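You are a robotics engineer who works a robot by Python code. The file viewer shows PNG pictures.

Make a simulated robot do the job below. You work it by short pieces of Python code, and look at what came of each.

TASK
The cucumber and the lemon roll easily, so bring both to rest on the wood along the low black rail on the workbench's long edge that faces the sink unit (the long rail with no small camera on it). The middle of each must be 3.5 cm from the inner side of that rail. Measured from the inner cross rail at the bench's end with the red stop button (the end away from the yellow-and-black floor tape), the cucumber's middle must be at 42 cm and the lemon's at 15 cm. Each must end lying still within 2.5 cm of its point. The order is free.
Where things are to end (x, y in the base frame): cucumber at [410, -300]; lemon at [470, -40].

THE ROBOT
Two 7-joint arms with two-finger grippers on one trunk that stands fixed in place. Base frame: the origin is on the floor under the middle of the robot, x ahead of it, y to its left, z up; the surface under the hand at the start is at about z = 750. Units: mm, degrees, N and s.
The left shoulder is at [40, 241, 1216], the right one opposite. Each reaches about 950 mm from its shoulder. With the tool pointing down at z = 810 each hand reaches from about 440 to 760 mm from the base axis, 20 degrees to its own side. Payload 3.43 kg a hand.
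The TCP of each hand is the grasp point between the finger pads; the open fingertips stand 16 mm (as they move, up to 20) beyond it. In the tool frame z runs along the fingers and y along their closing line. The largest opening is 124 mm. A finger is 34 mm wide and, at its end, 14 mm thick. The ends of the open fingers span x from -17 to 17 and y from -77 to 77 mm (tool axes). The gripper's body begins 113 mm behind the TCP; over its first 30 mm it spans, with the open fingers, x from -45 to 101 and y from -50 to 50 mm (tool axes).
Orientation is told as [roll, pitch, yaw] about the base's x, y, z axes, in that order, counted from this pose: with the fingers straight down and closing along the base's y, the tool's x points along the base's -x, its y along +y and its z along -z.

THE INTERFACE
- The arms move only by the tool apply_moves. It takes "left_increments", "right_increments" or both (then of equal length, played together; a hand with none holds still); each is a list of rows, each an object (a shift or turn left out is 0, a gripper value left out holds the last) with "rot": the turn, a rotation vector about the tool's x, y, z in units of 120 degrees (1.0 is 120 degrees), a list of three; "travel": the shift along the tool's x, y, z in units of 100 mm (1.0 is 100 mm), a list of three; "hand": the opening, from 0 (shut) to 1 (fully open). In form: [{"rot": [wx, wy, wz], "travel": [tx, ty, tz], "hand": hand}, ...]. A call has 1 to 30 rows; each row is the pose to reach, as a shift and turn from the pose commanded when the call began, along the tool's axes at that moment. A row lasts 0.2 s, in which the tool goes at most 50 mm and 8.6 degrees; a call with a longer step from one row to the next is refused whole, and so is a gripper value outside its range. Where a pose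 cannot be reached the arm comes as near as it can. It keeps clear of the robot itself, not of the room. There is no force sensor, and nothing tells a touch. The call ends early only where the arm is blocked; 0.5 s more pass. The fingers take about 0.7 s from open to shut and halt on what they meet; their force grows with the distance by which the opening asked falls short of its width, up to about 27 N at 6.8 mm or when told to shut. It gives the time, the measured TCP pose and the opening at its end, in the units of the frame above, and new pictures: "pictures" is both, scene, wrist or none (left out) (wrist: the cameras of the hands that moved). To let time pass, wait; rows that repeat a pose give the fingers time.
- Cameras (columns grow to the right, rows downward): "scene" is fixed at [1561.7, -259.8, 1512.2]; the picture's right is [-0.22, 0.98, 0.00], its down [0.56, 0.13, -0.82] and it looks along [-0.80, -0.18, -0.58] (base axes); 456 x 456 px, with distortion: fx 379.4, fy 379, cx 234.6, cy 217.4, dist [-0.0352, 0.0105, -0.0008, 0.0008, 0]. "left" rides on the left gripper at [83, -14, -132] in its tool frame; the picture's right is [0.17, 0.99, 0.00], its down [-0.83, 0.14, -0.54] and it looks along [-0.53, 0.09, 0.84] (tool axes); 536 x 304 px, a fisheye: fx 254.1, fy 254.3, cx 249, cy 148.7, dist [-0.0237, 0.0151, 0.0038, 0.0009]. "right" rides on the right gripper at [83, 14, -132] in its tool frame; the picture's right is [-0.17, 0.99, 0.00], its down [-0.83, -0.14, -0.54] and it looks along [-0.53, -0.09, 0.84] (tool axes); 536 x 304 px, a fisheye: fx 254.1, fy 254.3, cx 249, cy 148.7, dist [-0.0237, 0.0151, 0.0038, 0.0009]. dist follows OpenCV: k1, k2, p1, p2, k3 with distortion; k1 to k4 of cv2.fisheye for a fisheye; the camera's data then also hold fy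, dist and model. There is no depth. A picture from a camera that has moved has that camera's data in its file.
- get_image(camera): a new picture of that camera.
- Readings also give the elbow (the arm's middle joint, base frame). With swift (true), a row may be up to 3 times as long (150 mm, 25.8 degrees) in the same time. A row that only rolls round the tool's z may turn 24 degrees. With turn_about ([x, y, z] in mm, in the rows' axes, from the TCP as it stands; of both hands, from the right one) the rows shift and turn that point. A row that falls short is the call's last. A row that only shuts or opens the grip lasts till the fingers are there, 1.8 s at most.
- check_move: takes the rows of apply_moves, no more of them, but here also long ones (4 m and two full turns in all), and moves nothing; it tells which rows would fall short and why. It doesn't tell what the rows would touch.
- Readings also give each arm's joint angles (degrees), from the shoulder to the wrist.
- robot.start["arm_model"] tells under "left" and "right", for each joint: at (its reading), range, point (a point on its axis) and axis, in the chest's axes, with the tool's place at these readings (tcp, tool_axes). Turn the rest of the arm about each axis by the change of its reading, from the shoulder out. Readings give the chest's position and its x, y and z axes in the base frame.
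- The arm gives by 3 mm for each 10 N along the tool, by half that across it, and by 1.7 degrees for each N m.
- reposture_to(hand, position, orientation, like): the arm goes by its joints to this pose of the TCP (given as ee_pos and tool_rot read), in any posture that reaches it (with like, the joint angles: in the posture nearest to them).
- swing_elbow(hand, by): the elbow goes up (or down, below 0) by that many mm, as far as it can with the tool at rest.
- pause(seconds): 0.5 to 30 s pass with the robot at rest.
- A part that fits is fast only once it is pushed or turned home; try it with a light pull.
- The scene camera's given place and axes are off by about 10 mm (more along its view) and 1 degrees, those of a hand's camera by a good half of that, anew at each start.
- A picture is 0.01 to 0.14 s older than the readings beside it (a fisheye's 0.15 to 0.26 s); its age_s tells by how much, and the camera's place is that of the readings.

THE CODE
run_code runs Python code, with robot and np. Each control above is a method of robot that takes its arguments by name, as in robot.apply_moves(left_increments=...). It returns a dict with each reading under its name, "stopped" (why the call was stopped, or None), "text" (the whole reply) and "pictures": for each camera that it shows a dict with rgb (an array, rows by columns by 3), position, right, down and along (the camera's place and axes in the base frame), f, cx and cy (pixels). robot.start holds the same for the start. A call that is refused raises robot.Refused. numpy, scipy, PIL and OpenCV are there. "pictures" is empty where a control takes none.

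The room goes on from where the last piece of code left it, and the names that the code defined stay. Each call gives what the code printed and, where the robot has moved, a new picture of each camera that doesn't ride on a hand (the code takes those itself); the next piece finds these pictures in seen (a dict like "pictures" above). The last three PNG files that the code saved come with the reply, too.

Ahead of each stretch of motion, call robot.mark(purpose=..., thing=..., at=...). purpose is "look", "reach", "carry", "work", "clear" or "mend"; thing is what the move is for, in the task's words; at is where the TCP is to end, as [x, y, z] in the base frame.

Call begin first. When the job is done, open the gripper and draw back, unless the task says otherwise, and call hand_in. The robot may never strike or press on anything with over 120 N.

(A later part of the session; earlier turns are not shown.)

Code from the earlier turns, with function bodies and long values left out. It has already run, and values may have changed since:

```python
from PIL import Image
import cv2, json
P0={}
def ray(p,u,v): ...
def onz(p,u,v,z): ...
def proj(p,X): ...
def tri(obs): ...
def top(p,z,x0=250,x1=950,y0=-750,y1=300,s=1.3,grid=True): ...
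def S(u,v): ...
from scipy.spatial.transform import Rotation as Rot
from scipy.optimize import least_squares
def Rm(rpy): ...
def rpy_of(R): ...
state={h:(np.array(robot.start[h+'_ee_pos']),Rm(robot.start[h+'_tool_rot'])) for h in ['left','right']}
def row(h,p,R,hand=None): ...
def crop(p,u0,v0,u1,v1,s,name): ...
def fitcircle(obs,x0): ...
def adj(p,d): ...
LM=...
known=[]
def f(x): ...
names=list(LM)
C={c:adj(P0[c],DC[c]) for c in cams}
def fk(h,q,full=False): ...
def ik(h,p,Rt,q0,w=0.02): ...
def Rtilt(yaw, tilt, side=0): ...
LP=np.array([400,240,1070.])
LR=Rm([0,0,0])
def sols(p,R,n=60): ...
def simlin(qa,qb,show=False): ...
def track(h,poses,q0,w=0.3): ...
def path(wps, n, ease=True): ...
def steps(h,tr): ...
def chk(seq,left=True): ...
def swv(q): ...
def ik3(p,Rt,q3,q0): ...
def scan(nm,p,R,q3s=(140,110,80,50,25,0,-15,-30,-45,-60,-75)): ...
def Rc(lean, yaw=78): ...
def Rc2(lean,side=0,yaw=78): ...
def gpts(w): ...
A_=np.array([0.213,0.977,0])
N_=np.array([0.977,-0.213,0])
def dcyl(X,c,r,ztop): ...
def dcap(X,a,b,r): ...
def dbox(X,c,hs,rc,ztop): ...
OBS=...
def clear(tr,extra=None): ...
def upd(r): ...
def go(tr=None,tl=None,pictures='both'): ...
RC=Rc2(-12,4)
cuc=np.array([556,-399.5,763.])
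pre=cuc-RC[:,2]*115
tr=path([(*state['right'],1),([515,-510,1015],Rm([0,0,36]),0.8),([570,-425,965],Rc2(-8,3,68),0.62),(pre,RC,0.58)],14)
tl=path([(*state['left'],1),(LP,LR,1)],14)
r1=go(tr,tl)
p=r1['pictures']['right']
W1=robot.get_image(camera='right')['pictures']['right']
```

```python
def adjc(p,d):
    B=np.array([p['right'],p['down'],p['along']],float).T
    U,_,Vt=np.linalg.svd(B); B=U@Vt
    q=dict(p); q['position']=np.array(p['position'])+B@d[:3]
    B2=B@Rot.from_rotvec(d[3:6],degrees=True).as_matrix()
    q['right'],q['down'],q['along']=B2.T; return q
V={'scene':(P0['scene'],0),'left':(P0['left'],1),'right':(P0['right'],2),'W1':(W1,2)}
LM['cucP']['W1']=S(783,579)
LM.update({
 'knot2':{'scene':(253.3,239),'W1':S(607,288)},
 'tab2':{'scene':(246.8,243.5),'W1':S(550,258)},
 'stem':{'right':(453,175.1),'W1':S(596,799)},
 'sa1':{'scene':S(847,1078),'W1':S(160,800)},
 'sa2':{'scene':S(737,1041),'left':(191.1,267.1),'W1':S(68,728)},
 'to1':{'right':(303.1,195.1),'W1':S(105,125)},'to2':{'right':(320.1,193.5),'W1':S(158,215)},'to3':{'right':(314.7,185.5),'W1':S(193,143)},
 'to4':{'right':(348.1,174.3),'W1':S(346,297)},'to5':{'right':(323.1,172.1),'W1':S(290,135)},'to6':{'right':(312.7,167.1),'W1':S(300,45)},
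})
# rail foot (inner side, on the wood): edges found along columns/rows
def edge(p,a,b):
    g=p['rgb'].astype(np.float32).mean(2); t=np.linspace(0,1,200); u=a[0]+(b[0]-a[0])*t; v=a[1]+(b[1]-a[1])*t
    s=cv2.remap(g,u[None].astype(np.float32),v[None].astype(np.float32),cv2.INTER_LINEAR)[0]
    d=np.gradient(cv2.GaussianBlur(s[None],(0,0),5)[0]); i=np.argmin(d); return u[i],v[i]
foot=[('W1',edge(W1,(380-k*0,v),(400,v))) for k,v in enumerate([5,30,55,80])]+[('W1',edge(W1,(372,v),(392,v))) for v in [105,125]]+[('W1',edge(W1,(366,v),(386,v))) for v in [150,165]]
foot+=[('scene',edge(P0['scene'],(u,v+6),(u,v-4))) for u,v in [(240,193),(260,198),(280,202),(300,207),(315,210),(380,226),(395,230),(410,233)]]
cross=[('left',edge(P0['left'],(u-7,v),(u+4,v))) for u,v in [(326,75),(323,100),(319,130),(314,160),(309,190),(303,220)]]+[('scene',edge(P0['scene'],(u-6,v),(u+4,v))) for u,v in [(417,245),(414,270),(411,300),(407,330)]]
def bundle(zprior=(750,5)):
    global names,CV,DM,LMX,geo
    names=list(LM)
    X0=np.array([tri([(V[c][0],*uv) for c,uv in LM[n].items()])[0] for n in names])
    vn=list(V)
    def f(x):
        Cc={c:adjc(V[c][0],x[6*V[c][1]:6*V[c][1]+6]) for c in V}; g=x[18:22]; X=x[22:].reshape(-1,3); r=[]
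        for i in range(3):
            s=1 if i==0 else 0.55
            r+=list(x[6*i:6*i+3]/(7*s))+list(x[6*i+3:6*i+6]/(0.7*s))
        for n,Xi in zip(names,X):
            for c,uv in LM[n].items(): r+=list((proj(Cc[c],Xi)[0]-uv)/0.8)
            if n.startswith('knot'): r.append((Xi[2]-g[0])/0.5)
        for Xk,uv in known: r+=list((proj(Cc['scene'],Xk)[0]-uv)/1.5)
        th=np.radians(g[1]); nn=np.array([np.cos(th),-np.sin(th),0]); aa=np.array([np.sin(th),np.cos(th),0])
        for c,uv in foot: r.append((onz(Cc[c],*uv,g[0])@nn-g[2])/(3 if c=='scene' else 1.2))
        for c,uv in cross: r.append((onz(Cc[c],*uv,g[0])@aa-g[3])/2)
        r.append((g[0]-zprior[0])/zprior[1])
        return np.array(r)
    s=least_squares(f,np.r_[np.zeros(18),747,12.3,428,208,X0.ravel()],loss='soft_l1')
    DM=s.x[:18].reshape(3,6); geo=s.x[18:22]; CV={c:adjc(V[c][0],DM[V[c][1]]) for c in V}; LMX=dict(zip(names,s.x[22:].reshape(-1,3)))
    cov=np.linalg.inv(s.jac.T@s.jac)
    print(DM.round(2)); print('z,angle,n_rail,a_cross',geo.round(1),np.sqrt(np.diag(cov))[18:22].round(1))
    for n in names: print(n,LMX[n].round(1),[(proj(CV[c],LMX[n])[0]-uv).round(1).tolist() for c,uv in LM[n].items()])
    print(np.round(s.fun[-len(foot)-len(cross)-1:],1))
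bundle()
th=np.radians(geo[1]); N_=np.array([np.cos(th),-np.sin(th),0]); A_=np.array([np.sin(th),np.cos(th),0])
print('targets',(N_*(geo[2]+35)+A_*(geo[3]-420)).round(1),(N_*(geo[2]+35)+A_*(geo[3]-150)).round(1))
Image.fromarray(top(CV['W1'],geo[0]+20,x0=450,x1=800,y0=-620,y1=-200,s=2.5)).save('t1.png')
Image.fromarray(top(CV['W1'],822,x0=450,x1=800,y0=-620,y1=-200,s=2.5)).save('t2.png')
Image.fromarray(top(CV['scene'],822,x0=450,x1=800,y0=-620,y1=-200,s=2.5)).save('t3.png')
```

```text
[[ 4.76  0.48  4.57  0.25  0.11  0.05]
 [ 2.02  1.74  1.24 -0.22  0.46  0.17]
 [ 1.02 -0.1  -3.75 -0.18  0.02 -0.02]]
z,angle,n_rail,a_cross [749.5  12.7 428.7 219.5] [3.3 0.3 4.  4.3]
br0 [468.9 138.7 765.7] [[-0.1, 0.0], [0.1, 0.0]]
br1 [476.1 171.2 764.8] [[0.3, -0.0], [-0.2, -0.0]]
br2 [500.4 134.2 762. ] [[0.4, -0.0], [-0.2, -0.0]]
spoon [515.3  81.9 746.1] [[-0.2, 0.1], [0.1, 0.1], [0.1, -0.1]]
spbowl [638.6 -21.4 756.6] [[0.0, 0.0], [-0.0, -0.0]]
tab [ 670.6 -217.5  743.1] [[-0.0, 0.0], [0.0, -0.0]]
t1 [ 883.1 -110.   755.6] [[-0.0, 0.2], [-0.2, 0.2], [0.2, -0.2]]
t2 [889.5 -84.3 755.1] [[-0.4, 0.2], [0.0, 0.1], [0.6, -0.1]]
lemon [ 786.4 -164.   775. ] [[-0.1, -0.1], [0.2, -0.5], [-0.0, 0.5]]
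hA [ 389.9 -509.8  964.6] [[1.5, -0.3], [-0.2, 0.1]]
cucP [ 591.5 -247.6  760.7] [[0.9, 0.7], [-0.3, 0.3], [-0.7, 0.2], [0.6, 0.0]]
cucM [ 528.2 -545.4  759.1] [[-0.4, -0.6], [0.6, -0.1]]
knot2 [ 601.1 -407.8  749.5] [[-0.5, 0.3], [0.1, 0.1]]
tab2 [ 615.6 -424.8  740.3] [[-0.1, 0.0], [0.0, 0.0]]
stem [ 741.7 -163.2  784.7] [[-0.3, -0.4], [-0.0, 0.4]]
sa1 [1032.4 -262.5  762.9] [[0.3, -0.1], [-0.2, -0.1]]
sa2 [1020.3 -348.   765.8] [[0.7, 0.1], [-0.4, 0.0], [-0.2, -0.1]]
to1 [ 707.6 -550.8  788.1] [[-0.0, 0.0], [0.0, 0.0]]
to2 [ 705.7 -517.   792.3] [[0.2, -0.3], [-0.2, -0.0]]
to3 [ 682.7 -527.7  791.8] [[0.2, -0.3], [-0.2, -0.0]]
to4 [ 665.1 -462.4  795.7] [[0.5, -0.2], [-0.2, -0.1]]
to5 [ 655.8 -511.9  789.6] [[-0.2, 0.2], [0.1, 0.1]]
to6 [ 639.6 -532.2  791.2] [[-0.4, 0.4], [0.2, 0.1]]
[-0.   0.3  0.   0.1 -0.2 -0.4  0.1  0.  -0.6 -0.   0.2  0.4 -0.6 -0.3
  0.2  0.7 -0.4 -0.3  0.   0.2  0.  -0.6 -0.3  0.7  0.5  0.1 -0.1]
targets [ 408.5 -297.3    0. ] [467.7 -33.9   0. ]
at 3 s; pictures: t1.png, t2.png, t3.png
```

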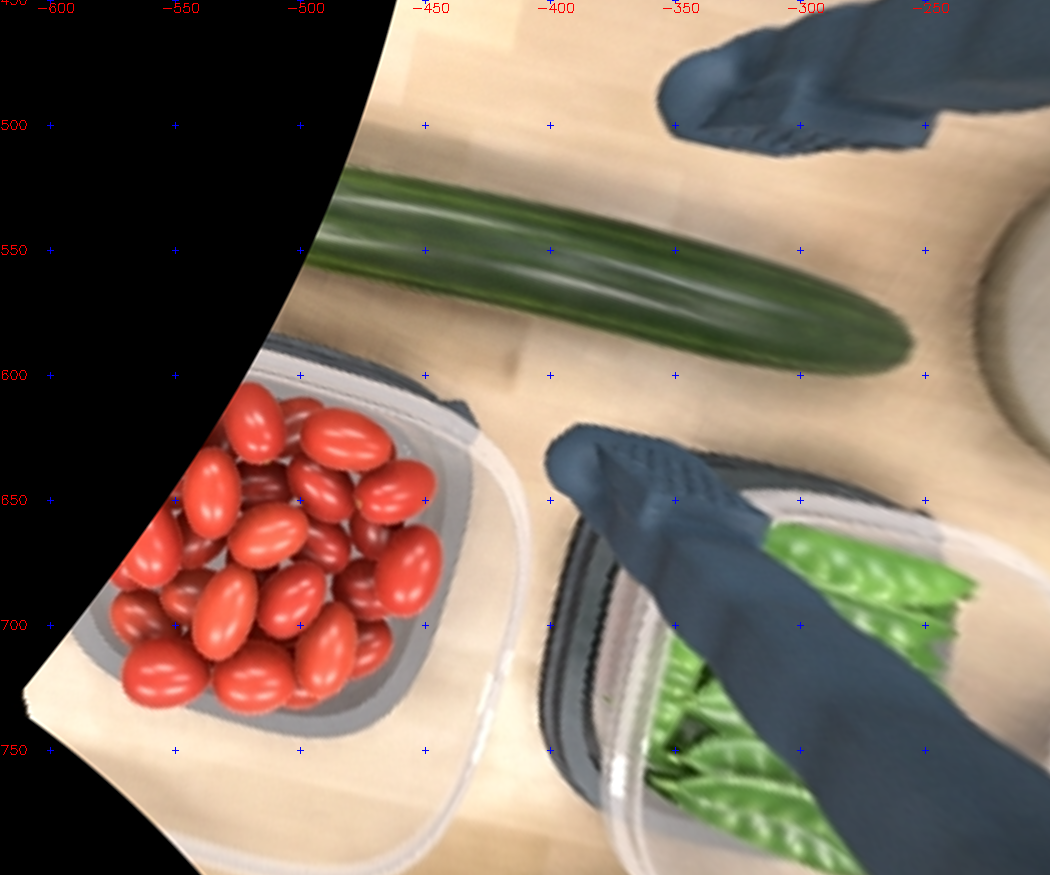

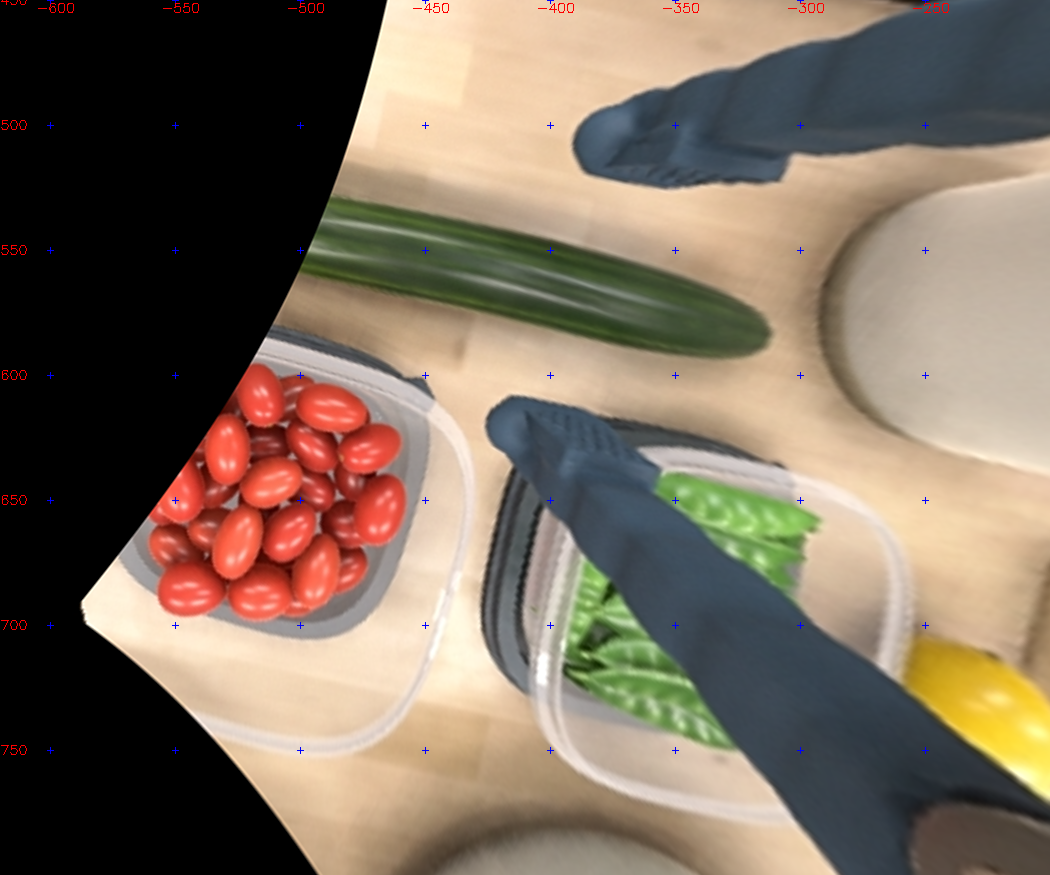

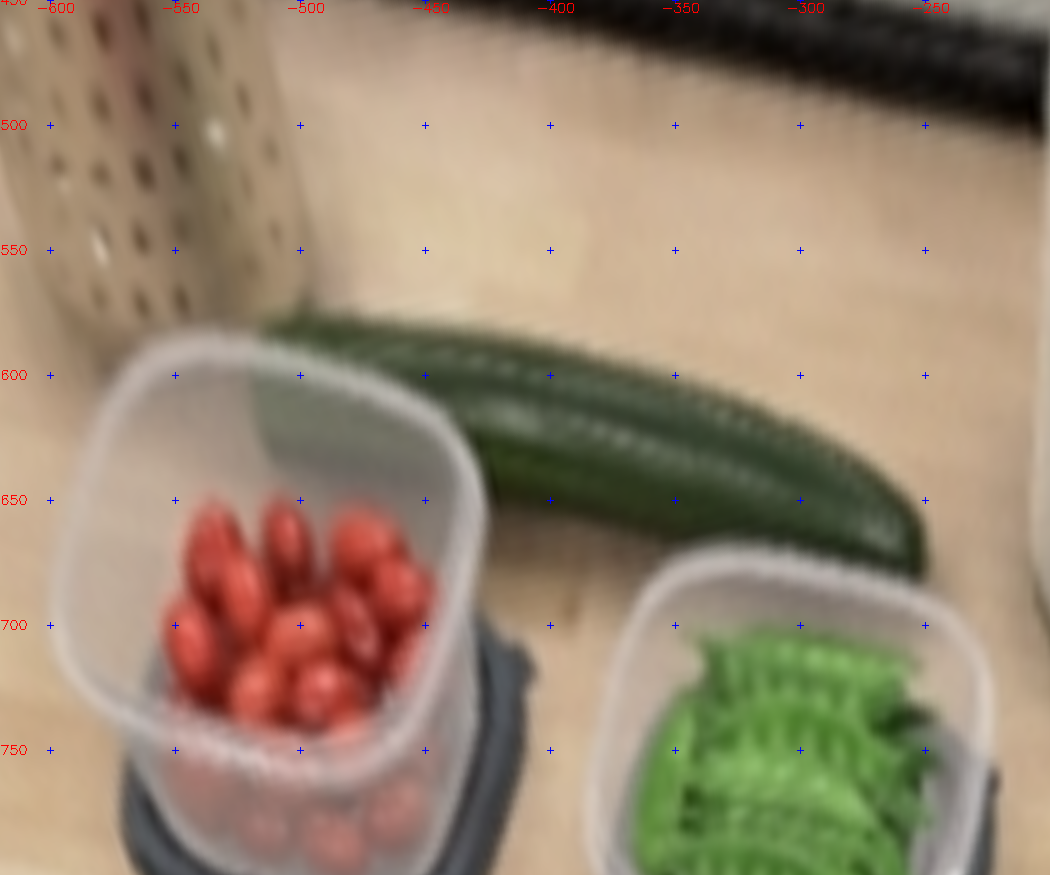

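```python
OBS['tom']=lambda X:dbox(X,(668,-511),79,38,822)
OBS['pea']=lambda X:dbox(X,(727,-302),79,38,805)
print('tcp from cam',W1['position']-Rm(r1['right_tool_rot'])@np.array([83,14,-132]), 'cmd',state['right'][0])
off=np.array(r1['right_ee_pos'])-state['right'][0]; print(off)
RC=Rc2(-12,3,77.5)
axis_pt=np.array([557.3,-392,769.5])
G=axis_pt-RC[:,2]*7
print(G)
o=np.array([-2,-0.5,-1.0])
tr=path([(*state['right'],0.58),(G+np.array([6,-2,50])-o,RC,0.5),(G-o,RC,0.5)],7)
print(steps('right',tr),clear([(p+o,R,h) for p,R,h in tr]))
assert min(clear([(p+o,R,h) for p,R,h in tr]).values())>7
robot.mark(purpose='reach',thing='cucumber',at=G.round().tolist())
r2=go(tr)
p=r2['pictures']['right']; Image.fromarray(p['rgb']).resize((1608,912),Image.LANCZOS).save('w.png')
crop(r2['pictures']['scene'],190,150,330,290,7,'c1.png')
```

```text
tcp from cam [ 575.67386683 -412.53702911  874.19460161] cmd [ 577.75593742 -412.14636174  875.21296147]
[-2.85593742 -0.55363826 -1.61296147]
[ 558.6433232  -392.66485408  776.33764958]
(np.float64(20.9), np.float64(0.4)) {'pot': 146, 'holder': 47, 'hA': 92, 'hB': 98, 'tom': 3, 'pea': 43, 'bowl': 207}
Traceback (most recent call last):
  File "code18", line 13, in <module>
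    assert min(clear([(p+o,R,h) for p,R,h in tr]).values())>7
           ^^^^^^^^^^^^^^^^^^^^^^^^^^^^^^^^^^^^^^^^^^^^^^^^^^
AssertionError
at 3 s; pictures: none, as the robot has not moved
```

```python
for lean,side,da in [(-12,3,5),(-12,0,5),(-12,0,12),(-10,0,10),(-8,0,8),(-8,3,10)]:
    R=Rc2(lean,side,77.5); ap=np.array([556.2,-397,769.5])+A_*da; G=ap-R[:,2]*7
    tr=path([(state['right'][0]+o,state['right'][1],0.58),(G+np.array([3,0,55]),R,0.5),(G,R,0.5)],7)
    print(lean,side,da,[clear([x])['tom'] for x in tr])
for lean,side,da in [(-12,0,12),(-12,2,12),(-10,0,10),(-10,2,10)]:
    R=Rc2(lean,side,77.5); ap=np.array([556.2,-397,769.5])+A_*da; G=ap-R[:,2]*7; T=np.array([412,-299,769.5])+A_*da-R[:,2]*7
    print(lean,side,chk([(G,R),(G+[-3,12,70],R),([545,-360,910],R),([480,-325,910],R),(T+[15,-3,70],R),(T+[3,0,25],R),(T,R),(T+[25,-5,100],R)],left=False))
```

```text
-12 3 5 [19, 12, 17, 11, 7, 3, 3]
-12 0 5 [19, 12, 16, 12, 9, 5, 5]
-12 0 12 [19, 14, 21, 17, 14, 11, 11]
-10 0 10 [20, 14, 19, 17, 14, 11, 10]
-8 0 8 [20, 14, 18, 16, 13, 11, 10]
-8 3 10 [20, 14, 19, 17, 13, 10, 9]
-12 0 right hand would fall short: row 5, 6, 8 (row 5: the arm would meet the robot's body; short by 23.0 mm and 0.0 degrees; another posture of the arm reaches the last pose)
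-12 2 right hand would fall short: row 8 (row 8: the arm would meet the robot's body; short by 46.0 mm and 0.0 degrees; another posture of the arm reaches the last pose)
-10 0 right hand would fall short: row 5, 6, 7, 8 (row 5: the arm would meet the robot's body; short by 34.0 mm and 0.0 degrees; another posture of the arm reaches the last pose)
-10 2 right hand would fall short: row 5, 8 (row 5: the arm would meet the robot's body; short by 12.0 mm and 0.0 degrees; another posture of the arm reaches the last pose)
at 3 s; pictures: scene
```

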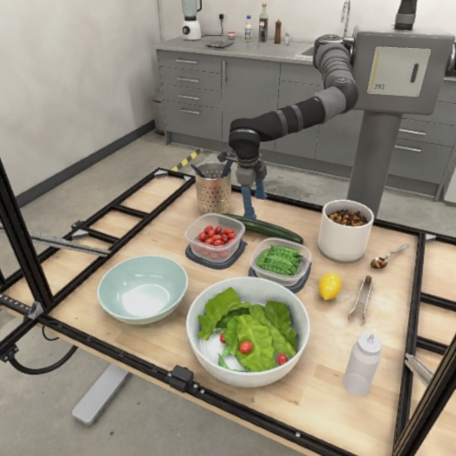

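```python
pm=np.array([575.5,-412.6,874.]); Rmm=Rm(r1['right_tool_rot'])
print([(proj(CV['W1'],pm+Rmm@np.array([0,s*43.6,11]))[0]*3+1).round() for s in (-1,1)],'seen about (551,395),(960,330)')
for lean,side,da,lp in [(-10,5,10,-13),(-10,5,10,-14),(-8,6,10,-12),(-8,8,10,-12),(-11,4,10,-14)]:
    R=Rc2(lean,side,77.5); ap=np.array([556.2,-397,769.5])+A_*da; G=ap-R[:,2]*7; R2=Rc2(lp,side,77.5); T=np.array([412,-300,769.5])+A_*da-R2[:,2]*7
    R3=Rc2(lp-3,side,77.5)
    print(lean,side,lp,clear([(G,R,0.475)]),chk([(G,R),(G+[-3,12,70],R),([545,-360,910],R2),([485,-328,910],R3),(T+[18,-4,70],R3),(T+[4,0,25],R2),(T,R2),(T+[12,-4,40],R2),(T+[50,-8,110],R3)],left=False))
```

```text
[array([559., 444.]), array([937., 388.])] seen about (551,395),(960,330)
-10 5 -13 {'pot': 146, 'holder': 46, 'hA': 89, 'hB': 98, 'tom': 7, 'pea': 41, 'bowl': 211} every row is in reach
-10 5 -14 {'pot': 146, 'holder': 46, 'hA': 89, 'hB': 98, 'tom': 7, 'pea': 41, 'bowl': 211} every row is in reach
-8 6 -12 {'pot': 148, 'holder': 42, 'hA': 85, 'hB': 95, 'tom': 8, 'pea': 43, 'bowl': 216} every row is in reach
-8 8 -12 {'pot': 152, 'holder': 37, 'hA': 82, 'hB': 90, 'tom': 6, 'pea': 44, 'bowl': 217} every row is in reach
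-11 4 -14 {'pot': 143, 'holder': 48, 'hA': 93, 'hB': 100, 'tom': 7, 'pea': 40, 'bowl': 209} every row is in reach
at 3 s; pictures: scene
```

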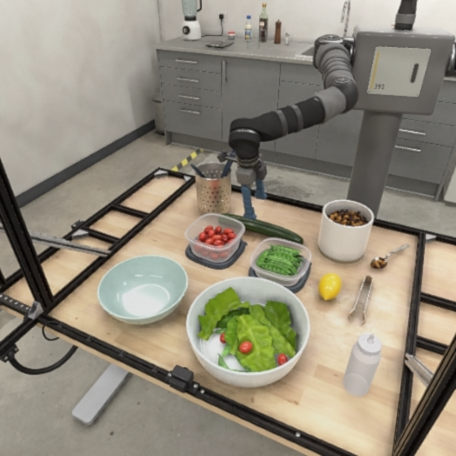

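```python
crop(W1,155,90,225,200,9,'c1.png'); crop(W1,285,85,355,195,9,'c2.png')
def symm(p,pm,Rr,uv1,uv2,sep):
    o1,d1=ray(p,*uv1);_,d2=ray(p,*uv2); c=Rr.T@(o1-pm); d1=Rr.T@d1; d2=Rr.T@d2
    d1=d1/np.hypot(d1[0],d1[2]); d2=d2/np.hypot(d2[0],d2[2]); t=sep/(d2[1]-d1[1]); return (c+t*d1).round(1),(c+t*d2).round(1)
for nm,p in [('raw',W1),('adj',CV['W1'])]:
    print(nm,symm(p,pm,Rmm,S(550,364),S(960,298),87),symm(p,pm,Rmm,S(577,405),S(930,347),74),symm(p,pm,Rmm,S(427,868),S(1110,815),76))
p0,Rr=np.array(robot.start['right_ee_pos']),Rm(robot.start['right_tool_rot'])
for nm,p in [('raw',P0['right']),('adj',CV['right'])]:
    print(nm,symm(p,p0,Rr,S(452,391),S(1070,293),138))
```

```text
raw (array([ 20.7, -39.4,  10.2]), array([21.2, 47.6, 10.5])) (array([ 12.7, -34.4,   4.8]), array([13.6, 39.6,  5.3])) (array([  9.7, -36.3, -97.1]), array([  9.7,  39.7, -97.2]))
adj (array([ 22.1, -38.1,   6.9]), array([22.7, 48.9,  7.2])) (array([ 14.1, -33.1,   1.5]), array([15.1, 40.9,  2. ])) (array([  11.5,  -34.9, -100.4]), array([  11.5,   41.1, -100.5]))
raw (array([ 18.2, -64. ,  12.5]), array([19.1, 74. , 12.9]))
adj (array([ 19.6, -62.7,   9.2]), array([20.6, 75.3,  9.6]))
at 3 s; pictures: c1.png, c2.png
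```

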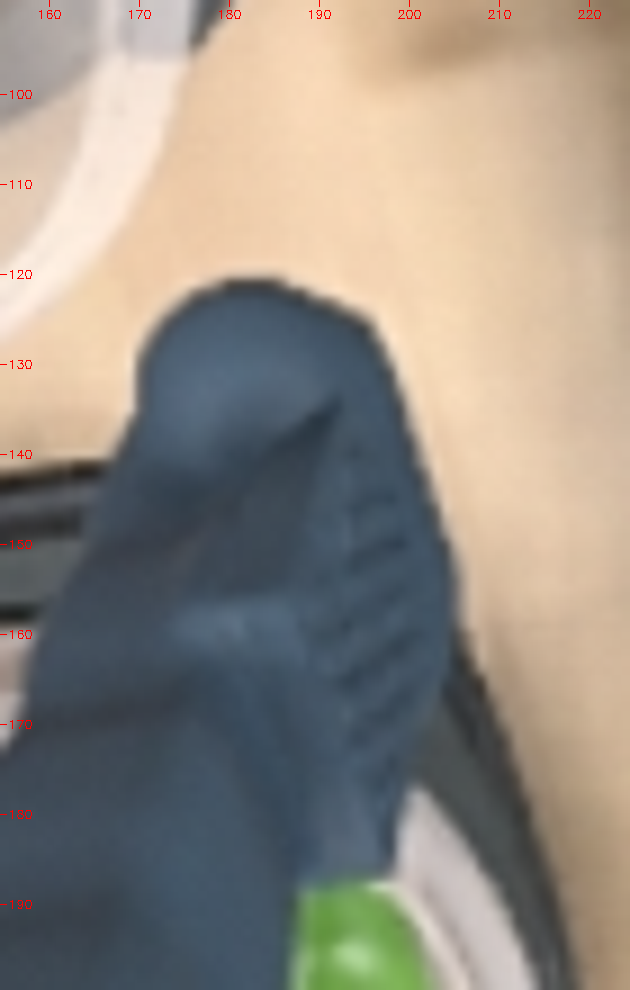

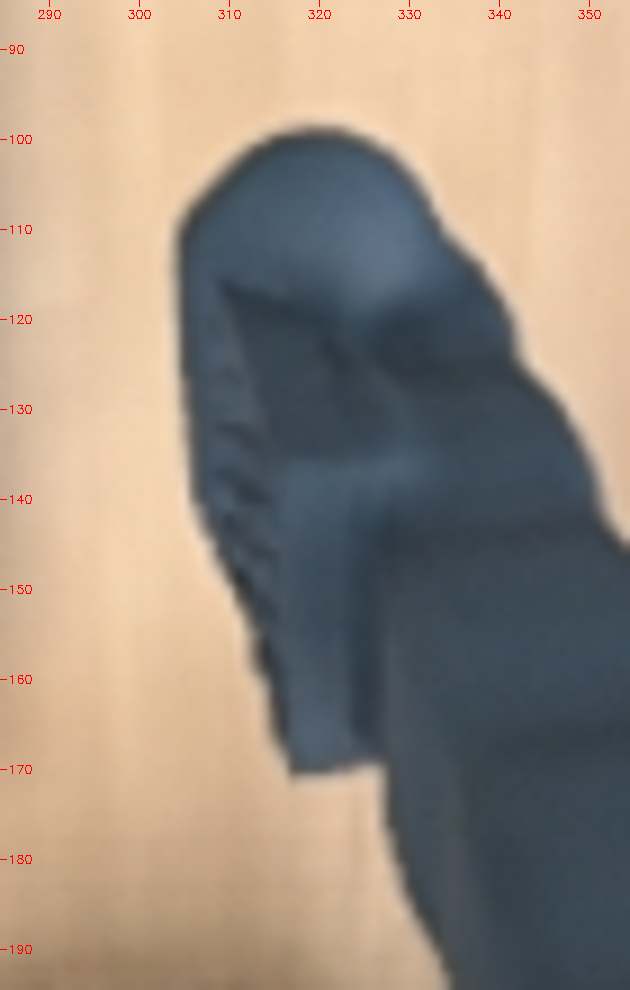

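```python
POSE={'W1':(pm,Rmm),'right':(p0,Rr)}
SY=[('W1',(198,187.5),(317,170.5),36.6,1.0),('W1',(189.5,156),(316,135.5),36.6,1.0),('W1',(192.5,133.5),(309,116.5),37,1.0),('W1',S(427,868),S(1110,815),38,4),('W1',(182.5,120.5),(319.8,98.7),44.5,1.5),('right',S(452,391),S(1070,293),70,1.5)]
def bundle(zprior=(750,4),show=True):
    global names,CV,DM,LMX,geo,N_,A_
    names=list(LM); ns=len(SY)
    X0=np.array([tri([(V[c][0],*uv) for c,uv in LM[n].items()])[0] for n in names])
    S0=[]
    for c,a,b,hs,sg in SY:
        p1,p2=symm(V[c][0],*POSE[c],a,b,2*hs); S0+=[p1[0],hs,p1[2]]
    def f(x):
        Cc={c:adjc(V[c][0],x[6*V[c][1]:6*V[c][1]+6]) for c in V}; g=x[18:22]; Sx=x[22:22+3*ns].reshape(-1,3); X=x[22+3*ns:].reshape(-1,3); r=[]
        for i in range(3):
            s=1 if i==0 else 0.55
            r+=list(x[6*i:6*i+3]/(7*s))+list(x[6*i+3:6*i+6]/(0.7*s))
        for (c,a,b,hs,sg),q in zip(SY,Sx):
            pp,RR=POSE[c]; r+=list((proj(Cc[c],pp+RR@(q*[1,-1,1]))[0]-a)/1.0)+list((proj(Cc[c],pp+RR@q)[0]-b)/1.0)+[(q[1]-hs)/sg]
        for n,Xi in zip(names,X):
            for c,uv in LM[n].items(): r+=list((proj(Cc[c],Xi)[0]-uv)/0.8)
            if n.startswith('knot'): r.append((Xi[2]-g[0])/0.5)
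        for Xk,uv in known: r+=list((proj(Cc['scene'],Xk)[0]-uv)/1.5)
        th=np.radians(g[1]); nn=np.array([np.cos(th),-np.sin(th),0]); aa=np.array([np.sin(th),np.cos(th),0])
        for c,uv in foot: r.append((onz(Cc[c],*uv,g[0])@nn-g[2])/(3 if c=='scene' else 1.2))
        for c,uv in cross: r.append((onz(Cc[c],*uv,g[0])@aa-g[3])/2)
        r.append((g[0]-zprior[0])/zprior[1])
        return np.array(r)
    s=least_squares(f,np.r_[np.zeros(18),747,12.3,428,215,S0,X0.ravel()],loss='soft_l1')
    DM=s.x[:18].reshape(3,6); geo=s.x[18:22]; CV={c:adjc(V[c][0],DM[V[c][1]]) for c in V}; LMX=dict(zip(names,s.x[22+3*ns:].reshape(-1,3)))
    cov=np.linalg.inv(s.jac.T@s.jac)
    th=np.radians(geo[1]); N_=np.array([np.cos(th),-np.sin(th),0]); A_=np.array([np.sin(th),np.cos(th),0])
    print(DM.round(2)); print('z,angle,n_rail,a_cross',geo.round(1),np.sqrt(np.diag(cov))[18:22].round(1),'cost',round(s.cost,1))
    print(s.x[22:22+3*ns].reshape(-1,3).round(1))
    if show:
        for n in names: print(n,LMX[n].round(1),[(proj(CV[c],LMX[n])[0]-uv).round(1).tolist() for c,uv in LM[n].items()])
    print('targets',(N_*(geo[2]+35)+A_*(geo[3]-420)).round(1),(N_*(geo[2]+35)+A_*(geo[3]-150)).round(1))
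bundle()
def cucedges(p,z,avals,n0):
    out=[]
    for a in avals:
        n=np.arange(n0-45,n0+45,0.25); X=a*A_[None]+n[:,None]*N_[None]+[0,0,z]
        uv=proj(p,X).astype(np.float32); c=cv2.remap(p['rgb'],uv[None,:,0],uv[None,:,1],cv2.INTER_LINEAR)[0].astype(float)
        m=(c[:,1]>=c[:,0]-4)&(c[:,1]>c[:,2]-3); i=np.where(m)[0]
        if len(i): out.append((a,round((n[i[0]]+n[i[-1]])/2,1),round(n[i[-1]]-n[i[0]],1)))
    return out
print(cucedges(CV['W1'],geo[0]+21.5,range(-340,-120,20),631))
print('ends',[(round(LMX[k]@A_,1),round(LMX[k]@N_,1)) for k in ('cucM','cucP')])
Image.fromarray(top(CV['W1'],822,x0=500,x1=800,y0=-560,y1=-300,s=3)).save('t2.png')
```

```text
[[ 0.9   0.98  0.35  0.21  0.18  0.13]
 [ 2.22  2.88  1.89 -0.31  0.4   0.22]
 [-3.17 -0.09 -4.71 -0.24  0.    0.14]]
z,angle,n_rail,a_cross [749.9  12.8 433.4 220.2] [3.  0.3 3.3 4.1] cost 22.5
[[  -8.5   36.   -22.4]
 [  11.4   36.6  -16.5]
 [  15.5   36.6    1.1]
 [  19.5   34.5 -104.6]
 [  20.2   46.    14.5]
 [  18.8   71.2   14. ]]
br0 [471.5 138.5 764.4] [[-0.1, 0.0], [0.1, 0.0]]
br1 [478.7 171.2 763.5] [[0.3, -0.1], [-0.2, -0.0]]
br2 [503.2 134.  760.8] [[0.4, -0.0], [-0.3, -0.0]]
spoon [517.7  81.6 745.2] [[-0.1, -0.0], [0.1, -0.0], [-0.0, 0.0]]
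spbowl [641.6 -22.3 755.7] [[0.1, 0.0], [-0.0, -0.0]]
tab [ 673.1 -219.2  741.9] [[-0.1, 0.0], [0.1, -0.0]]
t1 [ 886.9 -111.7  755.1] [[-0.0, 0.2], [-0.2, 0.2], [0.3, -0.2]]
t2 [893.4 -85.9 754.6] [[-0.3, 0.2], [-0.0, 0.1], [0.7, -0.1]]
lemon [ 789.7 -165.6  774.3] [[-0.1, -0.1], [0.1, -0.6], [0.0, 0.6]]
hA [ 389.6 -512.7  963.3] [[1.3, -0.3], [-0.2, 0.1]]
cucP [ 594.6 -248.9  760.1] [[1.0, 0.7], [-0.0, 0.6], [-0.5, 0.9], [1.3, -0.4]]
cucM [ 530.1 -547.7  758.5] [[-0.4, -0.6], [0.6, -0.1]]
knot2 [ 604.9 -409.9  749.9] [[-0.6, 0.3], [0.1, 0.1]]
tab2 [ 619.3 -426.8  740.6] [[-0.1, 0.0], [0.0, 0.0]]
stem [ 748.5 -160.6  781.2] [[-0.2, -0.2], [-0.0, 0.2]]
sa1 [1036.5 -265.2  762.6] [[0.1, -0.0], [-0.1, -0.1]]
sa2 [1024.1 -350.9  765.5] [[0.5, 0.1], [-0.5, -0.0], [-0.2, -0.0]]
to1 [ 715.4 -554.3  781.1] [[-0.0, 0.1], [0.0, 0.0]]
to2 [ 713.9 -519.5  784.8] [[0.2, -0.3], [-0.2, -0.0]]
to3 [ 689.9 -530.4  784.7] [[0.3, -0.3], [-0.2, -0.1]]
to4 [ 671.9 -463.1  788.9] [[0.8, -0.3], [-0.3, -0.2]]
to5 [ 662.1 -514.1  782.6] [[-0.1, 0.1], [0.1, 0.0]]
to6 [ 645.3 -535.   784.5] [[-0.4, 0.3], [0.2, 0.1]]
targets [ 412.8 -298.3    0. ] [472.4 -35.    0. ]
[(-340, np.float64(634.6), np.float64(42.8)), (-320, np.float64(634.2), np.float64(43.5)), (-300, np.float64(633.8), np.float64(43.5)), (-280, np.float64(633.6), np.float64(43.2)), (-260, np.float64(633.6), np.float64(43.2)), (-240, np.float64(634.1), np.float64(43.8)), (-220, np.float64(634.9), np.float64(43.8)), (-200, np.float64(635.0), np.float64(42.5)), (-180, np.float64(635.6), np.float64(40.2)), (-160, np.float64(636.0), np.float64(36.0)), (-140, np.float64(636.2), np.float64(27.5))]
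ends [(np.float64(-417.1), np.float64(638.0)), (np.float64(-111.4), np.float64(634.9))]
at 3 s; pictures: t2.png
```

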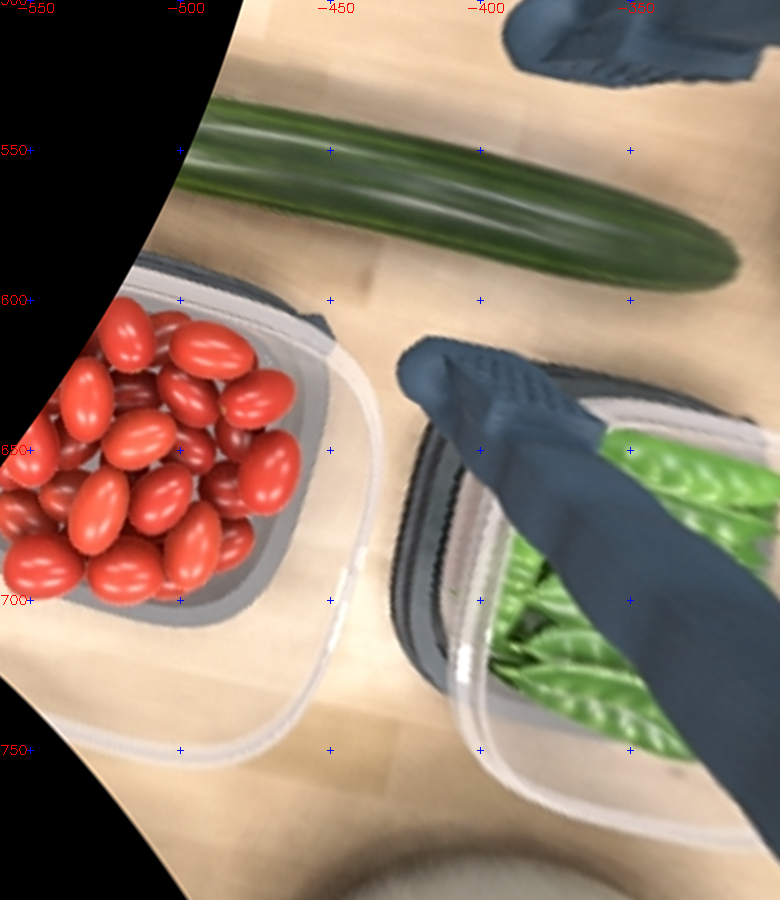

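```python
OBS['tom']=lambda X:dbox(X,(672,-513),79,38,822)
OBS['pea']=lambda X:dbox(X,(731,-303),79,38,805)
OBS['pot']=lambda X:dcyl(X,(585,-133),75,882)
RC=Rc2(-10,5,77.3)
ap=N_*634+A_*(-254)+[0,0,769.5]
G=ap-RC[:,2]*6.5
print(ap,G)
tr=path([(*state['right'],0.58),(G+np.array([4,-2,52])-o,RC,0.48),(G-o,RC,0.48)],7)
cl=clear([(p+o,R,h) for p,R,h in tr]); print(steps('right',tr),cl)
assert min(cl.values())>=6
robot.mark(purpose='reach',thing='cucumber',at=G.round().tolist())
r2=go(tr)
p=r2['pictures']['right']; Image.fromarray(p['rgb']).resize((1608,912),Image.LANCZOS).save('w.png')
crop(r2['pictures']['scene'],190,150,330,290,7,'c1.png')
```

```text
[ 562.27605112 -387.70819224  769.5       ] [ 563.25449634 -388.50059186  775.8768917 ]
(np.float64(21.2), np.float64(1.0)) {'pot': 146, 'holder': 48, 'hA': 92, 'hB': 99, 'tom': 9, 'pea': 41, 'bowl': 207}
time: 5.3
left_ee_pos: [398.7, 240.2, 1069.1]
left_tool_rot: [-0.2, 0.0, 0.1]
left_gripper_width: 124.3
left_joint angles: [124.2, 56.5, -112.2, 126.4, -103.1, 102.6, -146.4]
left_elbow: [232.7, 530.9, 1335.8]
right_ee_pos: [564.5, -388.1, 777.6]
right_tool_rot: [9.9, -4.8, 77.5]
right_gripper_width: 59.8
right_joint angles: [74.3, -14.7, 96.9, 65.9, 65.1, 102.0, 17.5]
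right_elbow: [385.6, -180.0, 1112.5]
right joints allow a turn about the tool's z of: [160.0, -210.0]
chest position: [0.4, 1.1, 1216.3]
chest axes: [[1.0, 0.0, 0.0002], [0.0, 1.0, -0.0001], [-0.0002, 0.0001, 1.0]]
at 5 s; pictures: scene, w.png, c1.png
```

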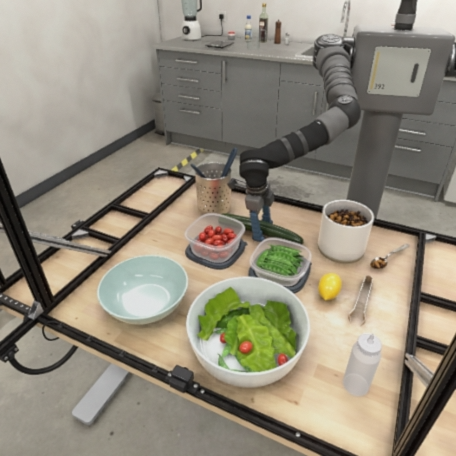

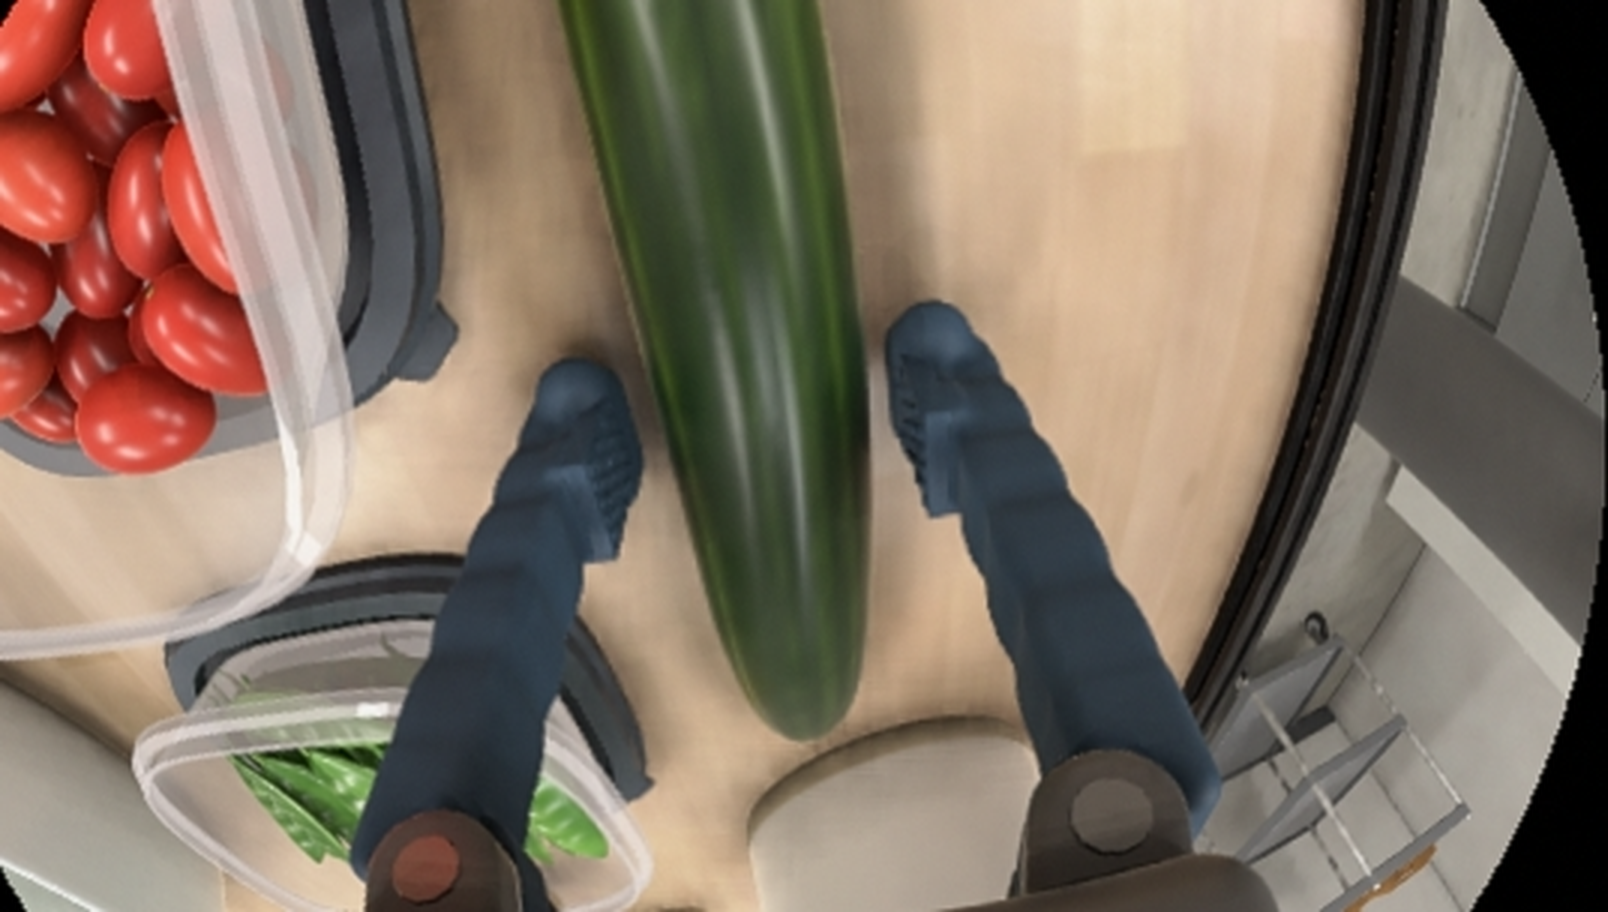

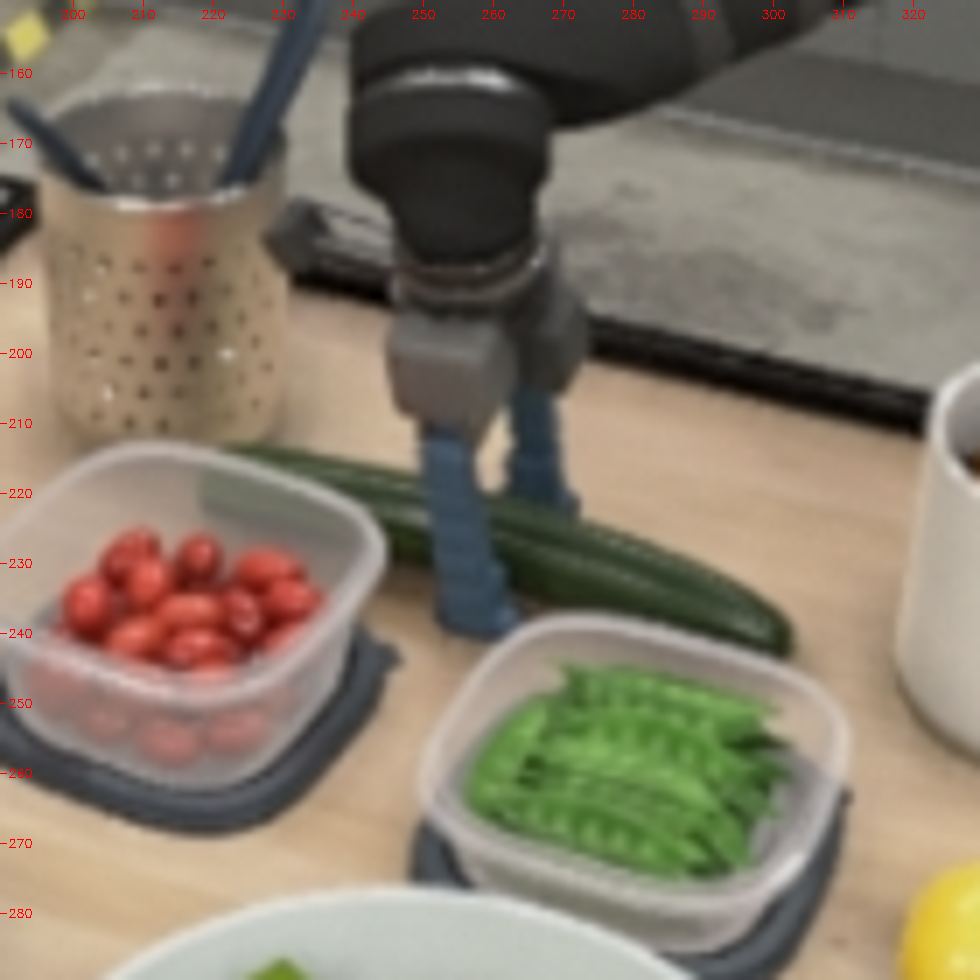

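```python
W2=robot.get_image(camera='right')['pictures']['right']; print(W2['position'])
W2a=adjc(W2,DM[2])
for z in [760,764,768,772]:
    e1=cucedges(CV['W1'],z,[-300,-280,-260,-240,-220],631); e2=cucedges(W2a,z,[-300,-280,-260,-240,-220],631)
    print(z,np.array(e1).mean(0)[1:].round(1),np.array(e2).mean(0)[1:].round(1))
# wood texture match for the table height
def patch(p,z): 
    a=top(p,z,x0=385,x1=480,y0=-440,y1=-370,s=3,grid=False).astype(np.float32); g=a[...,1]/(a[...,2]+1)+0*a[...,0]; l=np.log(a.mean(2)+1)
    return np.stack([cv2.GaussianBlur(k,(0,0),3)-cv2.GaussianBlur(k,(0,0),18) for k in (g,l)])
for z in range(736,760,2):
    a=patch(CV['W1'],z)[:,20:-20,20:-20]; b=patch(W2a,z)[:,20:-20,20:-20]; print(z,round(np.corrcoef(a.ravel(),b.ravel())[0,1],3),end='; ')
print('\ntab',tri([(CV['W1'],*S(550,258)),(W2a,*S(458,330))]))
Image.fromarray(np.hstack([top(CV['W1'],747,x0=330,x1=680,y0=-480,y1=-280,s=3),top(W2a,747,x0=330,x1=680,y0=-480,y1=-280,s=3)])).save('t1.png')
```

```text
[ 553.3 -481.1  901.8]
760 [632.   45.6] [631.9  56. ]
764 [632.8  44.8] [632.3  54.8]
768 [633.4  44.2] [632.8  54.1]
772 [634.1  43.3] [635.3  57.3]
736 -0.001; 738 0.008; 740 0.02; 742 0.04; 744 0.064; 746 0.089; 748 0.113; 750 0.131; 752 0.14; 754 0.141; 756 0.141; 758 0.143; 
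tab (array([ 618.21586748, -429.48123888,  747.10435337]), [0.5, 0.5])
at 5 s; pictures: t1.png
```

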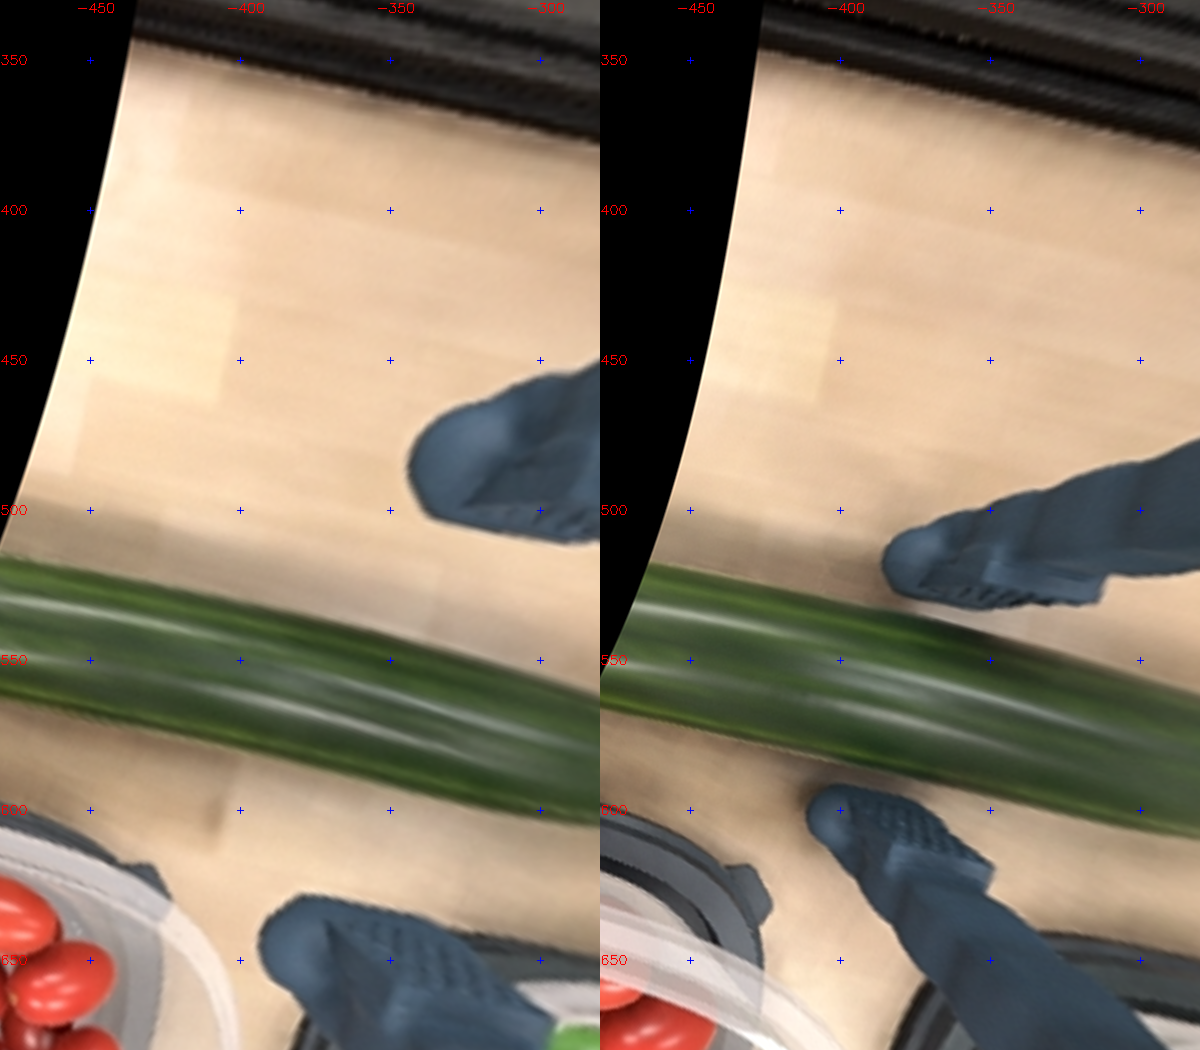

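```python
pc=state['right'][0]+np.array([-1.0,0,-2.0])
r3=go([(pc,RC,0.40),(pc,RC,0.0)])
p=r3['pictures']['right']; Image.fromarray(p['rgb']).resize((1608,912),Image.LANCZOS).save('w.png')
```

```text
time: 6.8
left_ee_pos: [398.9, 240.2, 1069.0]
left_tool_rot: [-0.1, 0.0, 0.1]
left_gripper_width: 124.3
left_joint angles: [124.2, 56.5, -112.2, 126.4, -103.1, 102.6, -146.4]
left_elbow: [232.7, 530.9, 1335.8]
right_ee_pos: [564.5, -387.1, 773.5]
right_tool_rot: [9.7, -4.7, 77.3]
right_gripper_width: 39.4
right_joint angles: [74.0, -14.7, 96.9, 66.1, 65.8, 101.7, 17.6]
right_elbow: [387.6, -177.5, 1112.8]
right joints allow a turn about the tool's z of: [160.0, -210.0]
chest position: [0.6, 1.1, 1216.3]
chest axes: [[1.0, 0.0, 0.0], [0.0, 1.0, -0.0001], [0.0, 0.0001, 1.0]]
at 7 s; pictures: scene, w.png
```

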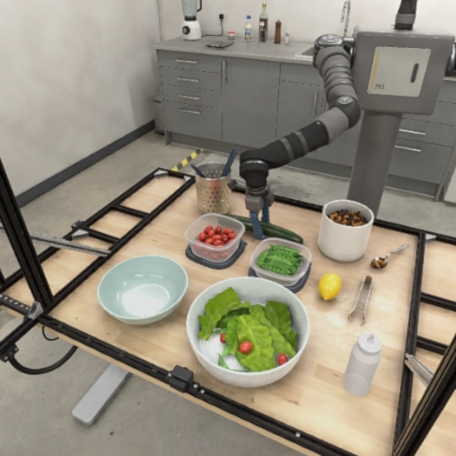

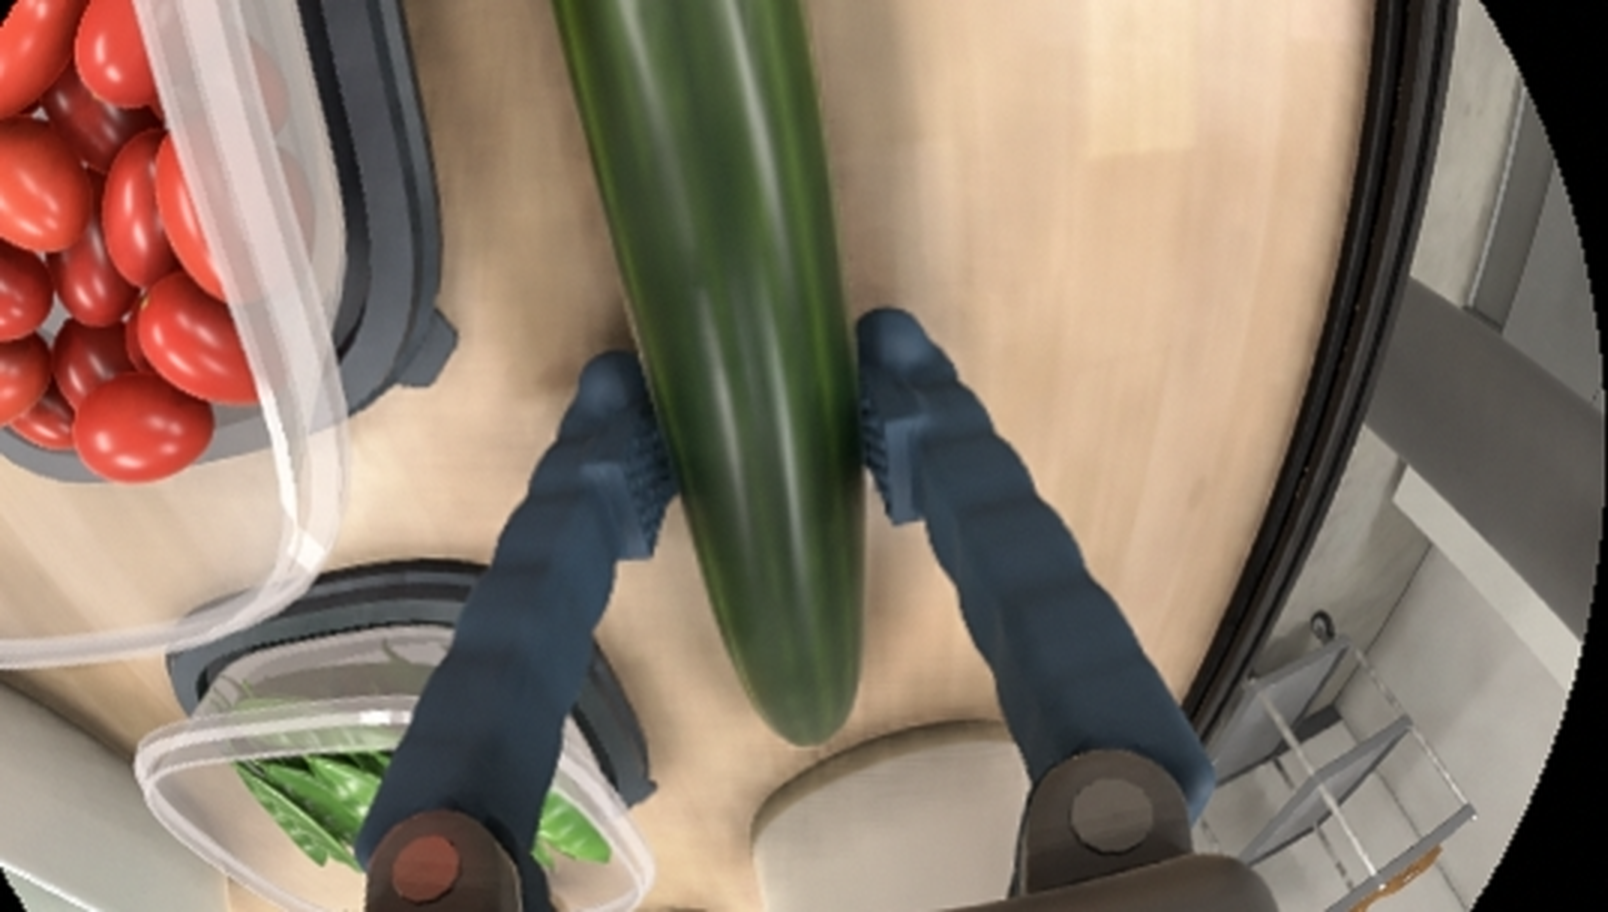

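```python
Gm=np.array(r3['right_ee_pos']); Rg=Rm(r3['right_tool_rot'])
o=Gm-state['right'][0]; print('meas-cmd',o)
cmid=N_*634.5+A_*(-264)+[0,0,769]
cp=[]
for a in np.linspace(-153,153,19):
    rad=22 if abs(a)<140 else 14
    for ph in np.linspace(0,2*np.pi,8,endpoint=False): cp.append(cmid+A_*a+rad*(np.cos(ph)*N_+np.array([0,0,np.sin(ph)])))
cuc_t=(np.array(cp)-Gm)@Rg; cmid_t=Rg.T@(cmid-Gm); print(cmid_t)
OBS['holder']=lambda X:dcyl(X,(441,-582),64,902)
def cpose(n,a,z,lean): 
    R=Rc2(lean,5,77.3); return (N_*n+A_*a+[0,0,z]-R@cmid_t-o,R,0.0)
for lp in [-10,-11,-12]:
    wps=[(*state['right'],0.0),cpose(630,-256,845,-10),cpose(612,-238,912,-12),cpose(555,-207,925,-14),cpose(495,-201,895,-15),cpose(477,-201,835,lp-1.5),cpose(475,-201,792,lp)]
    tr=path(wps,19)
    fin=[cpose(474.5,-201,769,lp)]
    print(lp,steps('right',tr),clear([(p+o,R,0.32) for p,R,h in tr],cuc_t),robot.check_move(right_increments=[row('right',*x) for x in tr+fin+[cpose(485,-203,810,lp),cpose(520,-203,880,lp-2)]])['text'])
```

```text
meas-cmd [ 0.24550366  0.90059186 -1.3768917 ]
[11.41417103  0.92068817  3.78602027]
-10 (np.float64(27.3), np.float64(1.3)) {'pot': 18, 'holder': 18, 'hA': 58, 'hB': 65, 'tom': 12, 'pea': 42, 'bowl': 207} every row is in reach
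-11 (np.float64(27.3), np.float64(0.9)) {'pot': 18, 'holder': 18, 'hA': 58, 'hB': 65, 'tom': 12, 'pea': 42, 'bowl': 207} every row is in reach
-12 (np.float64(27.3), np.float64(0.8)) {'pot': 18, 'holder': 18, 'hA': 58, 'hB': 65, 'tom': 12, 'pea': 42, 'bowl': 207} every row is in reach
at 7 s; pictures: scene
```

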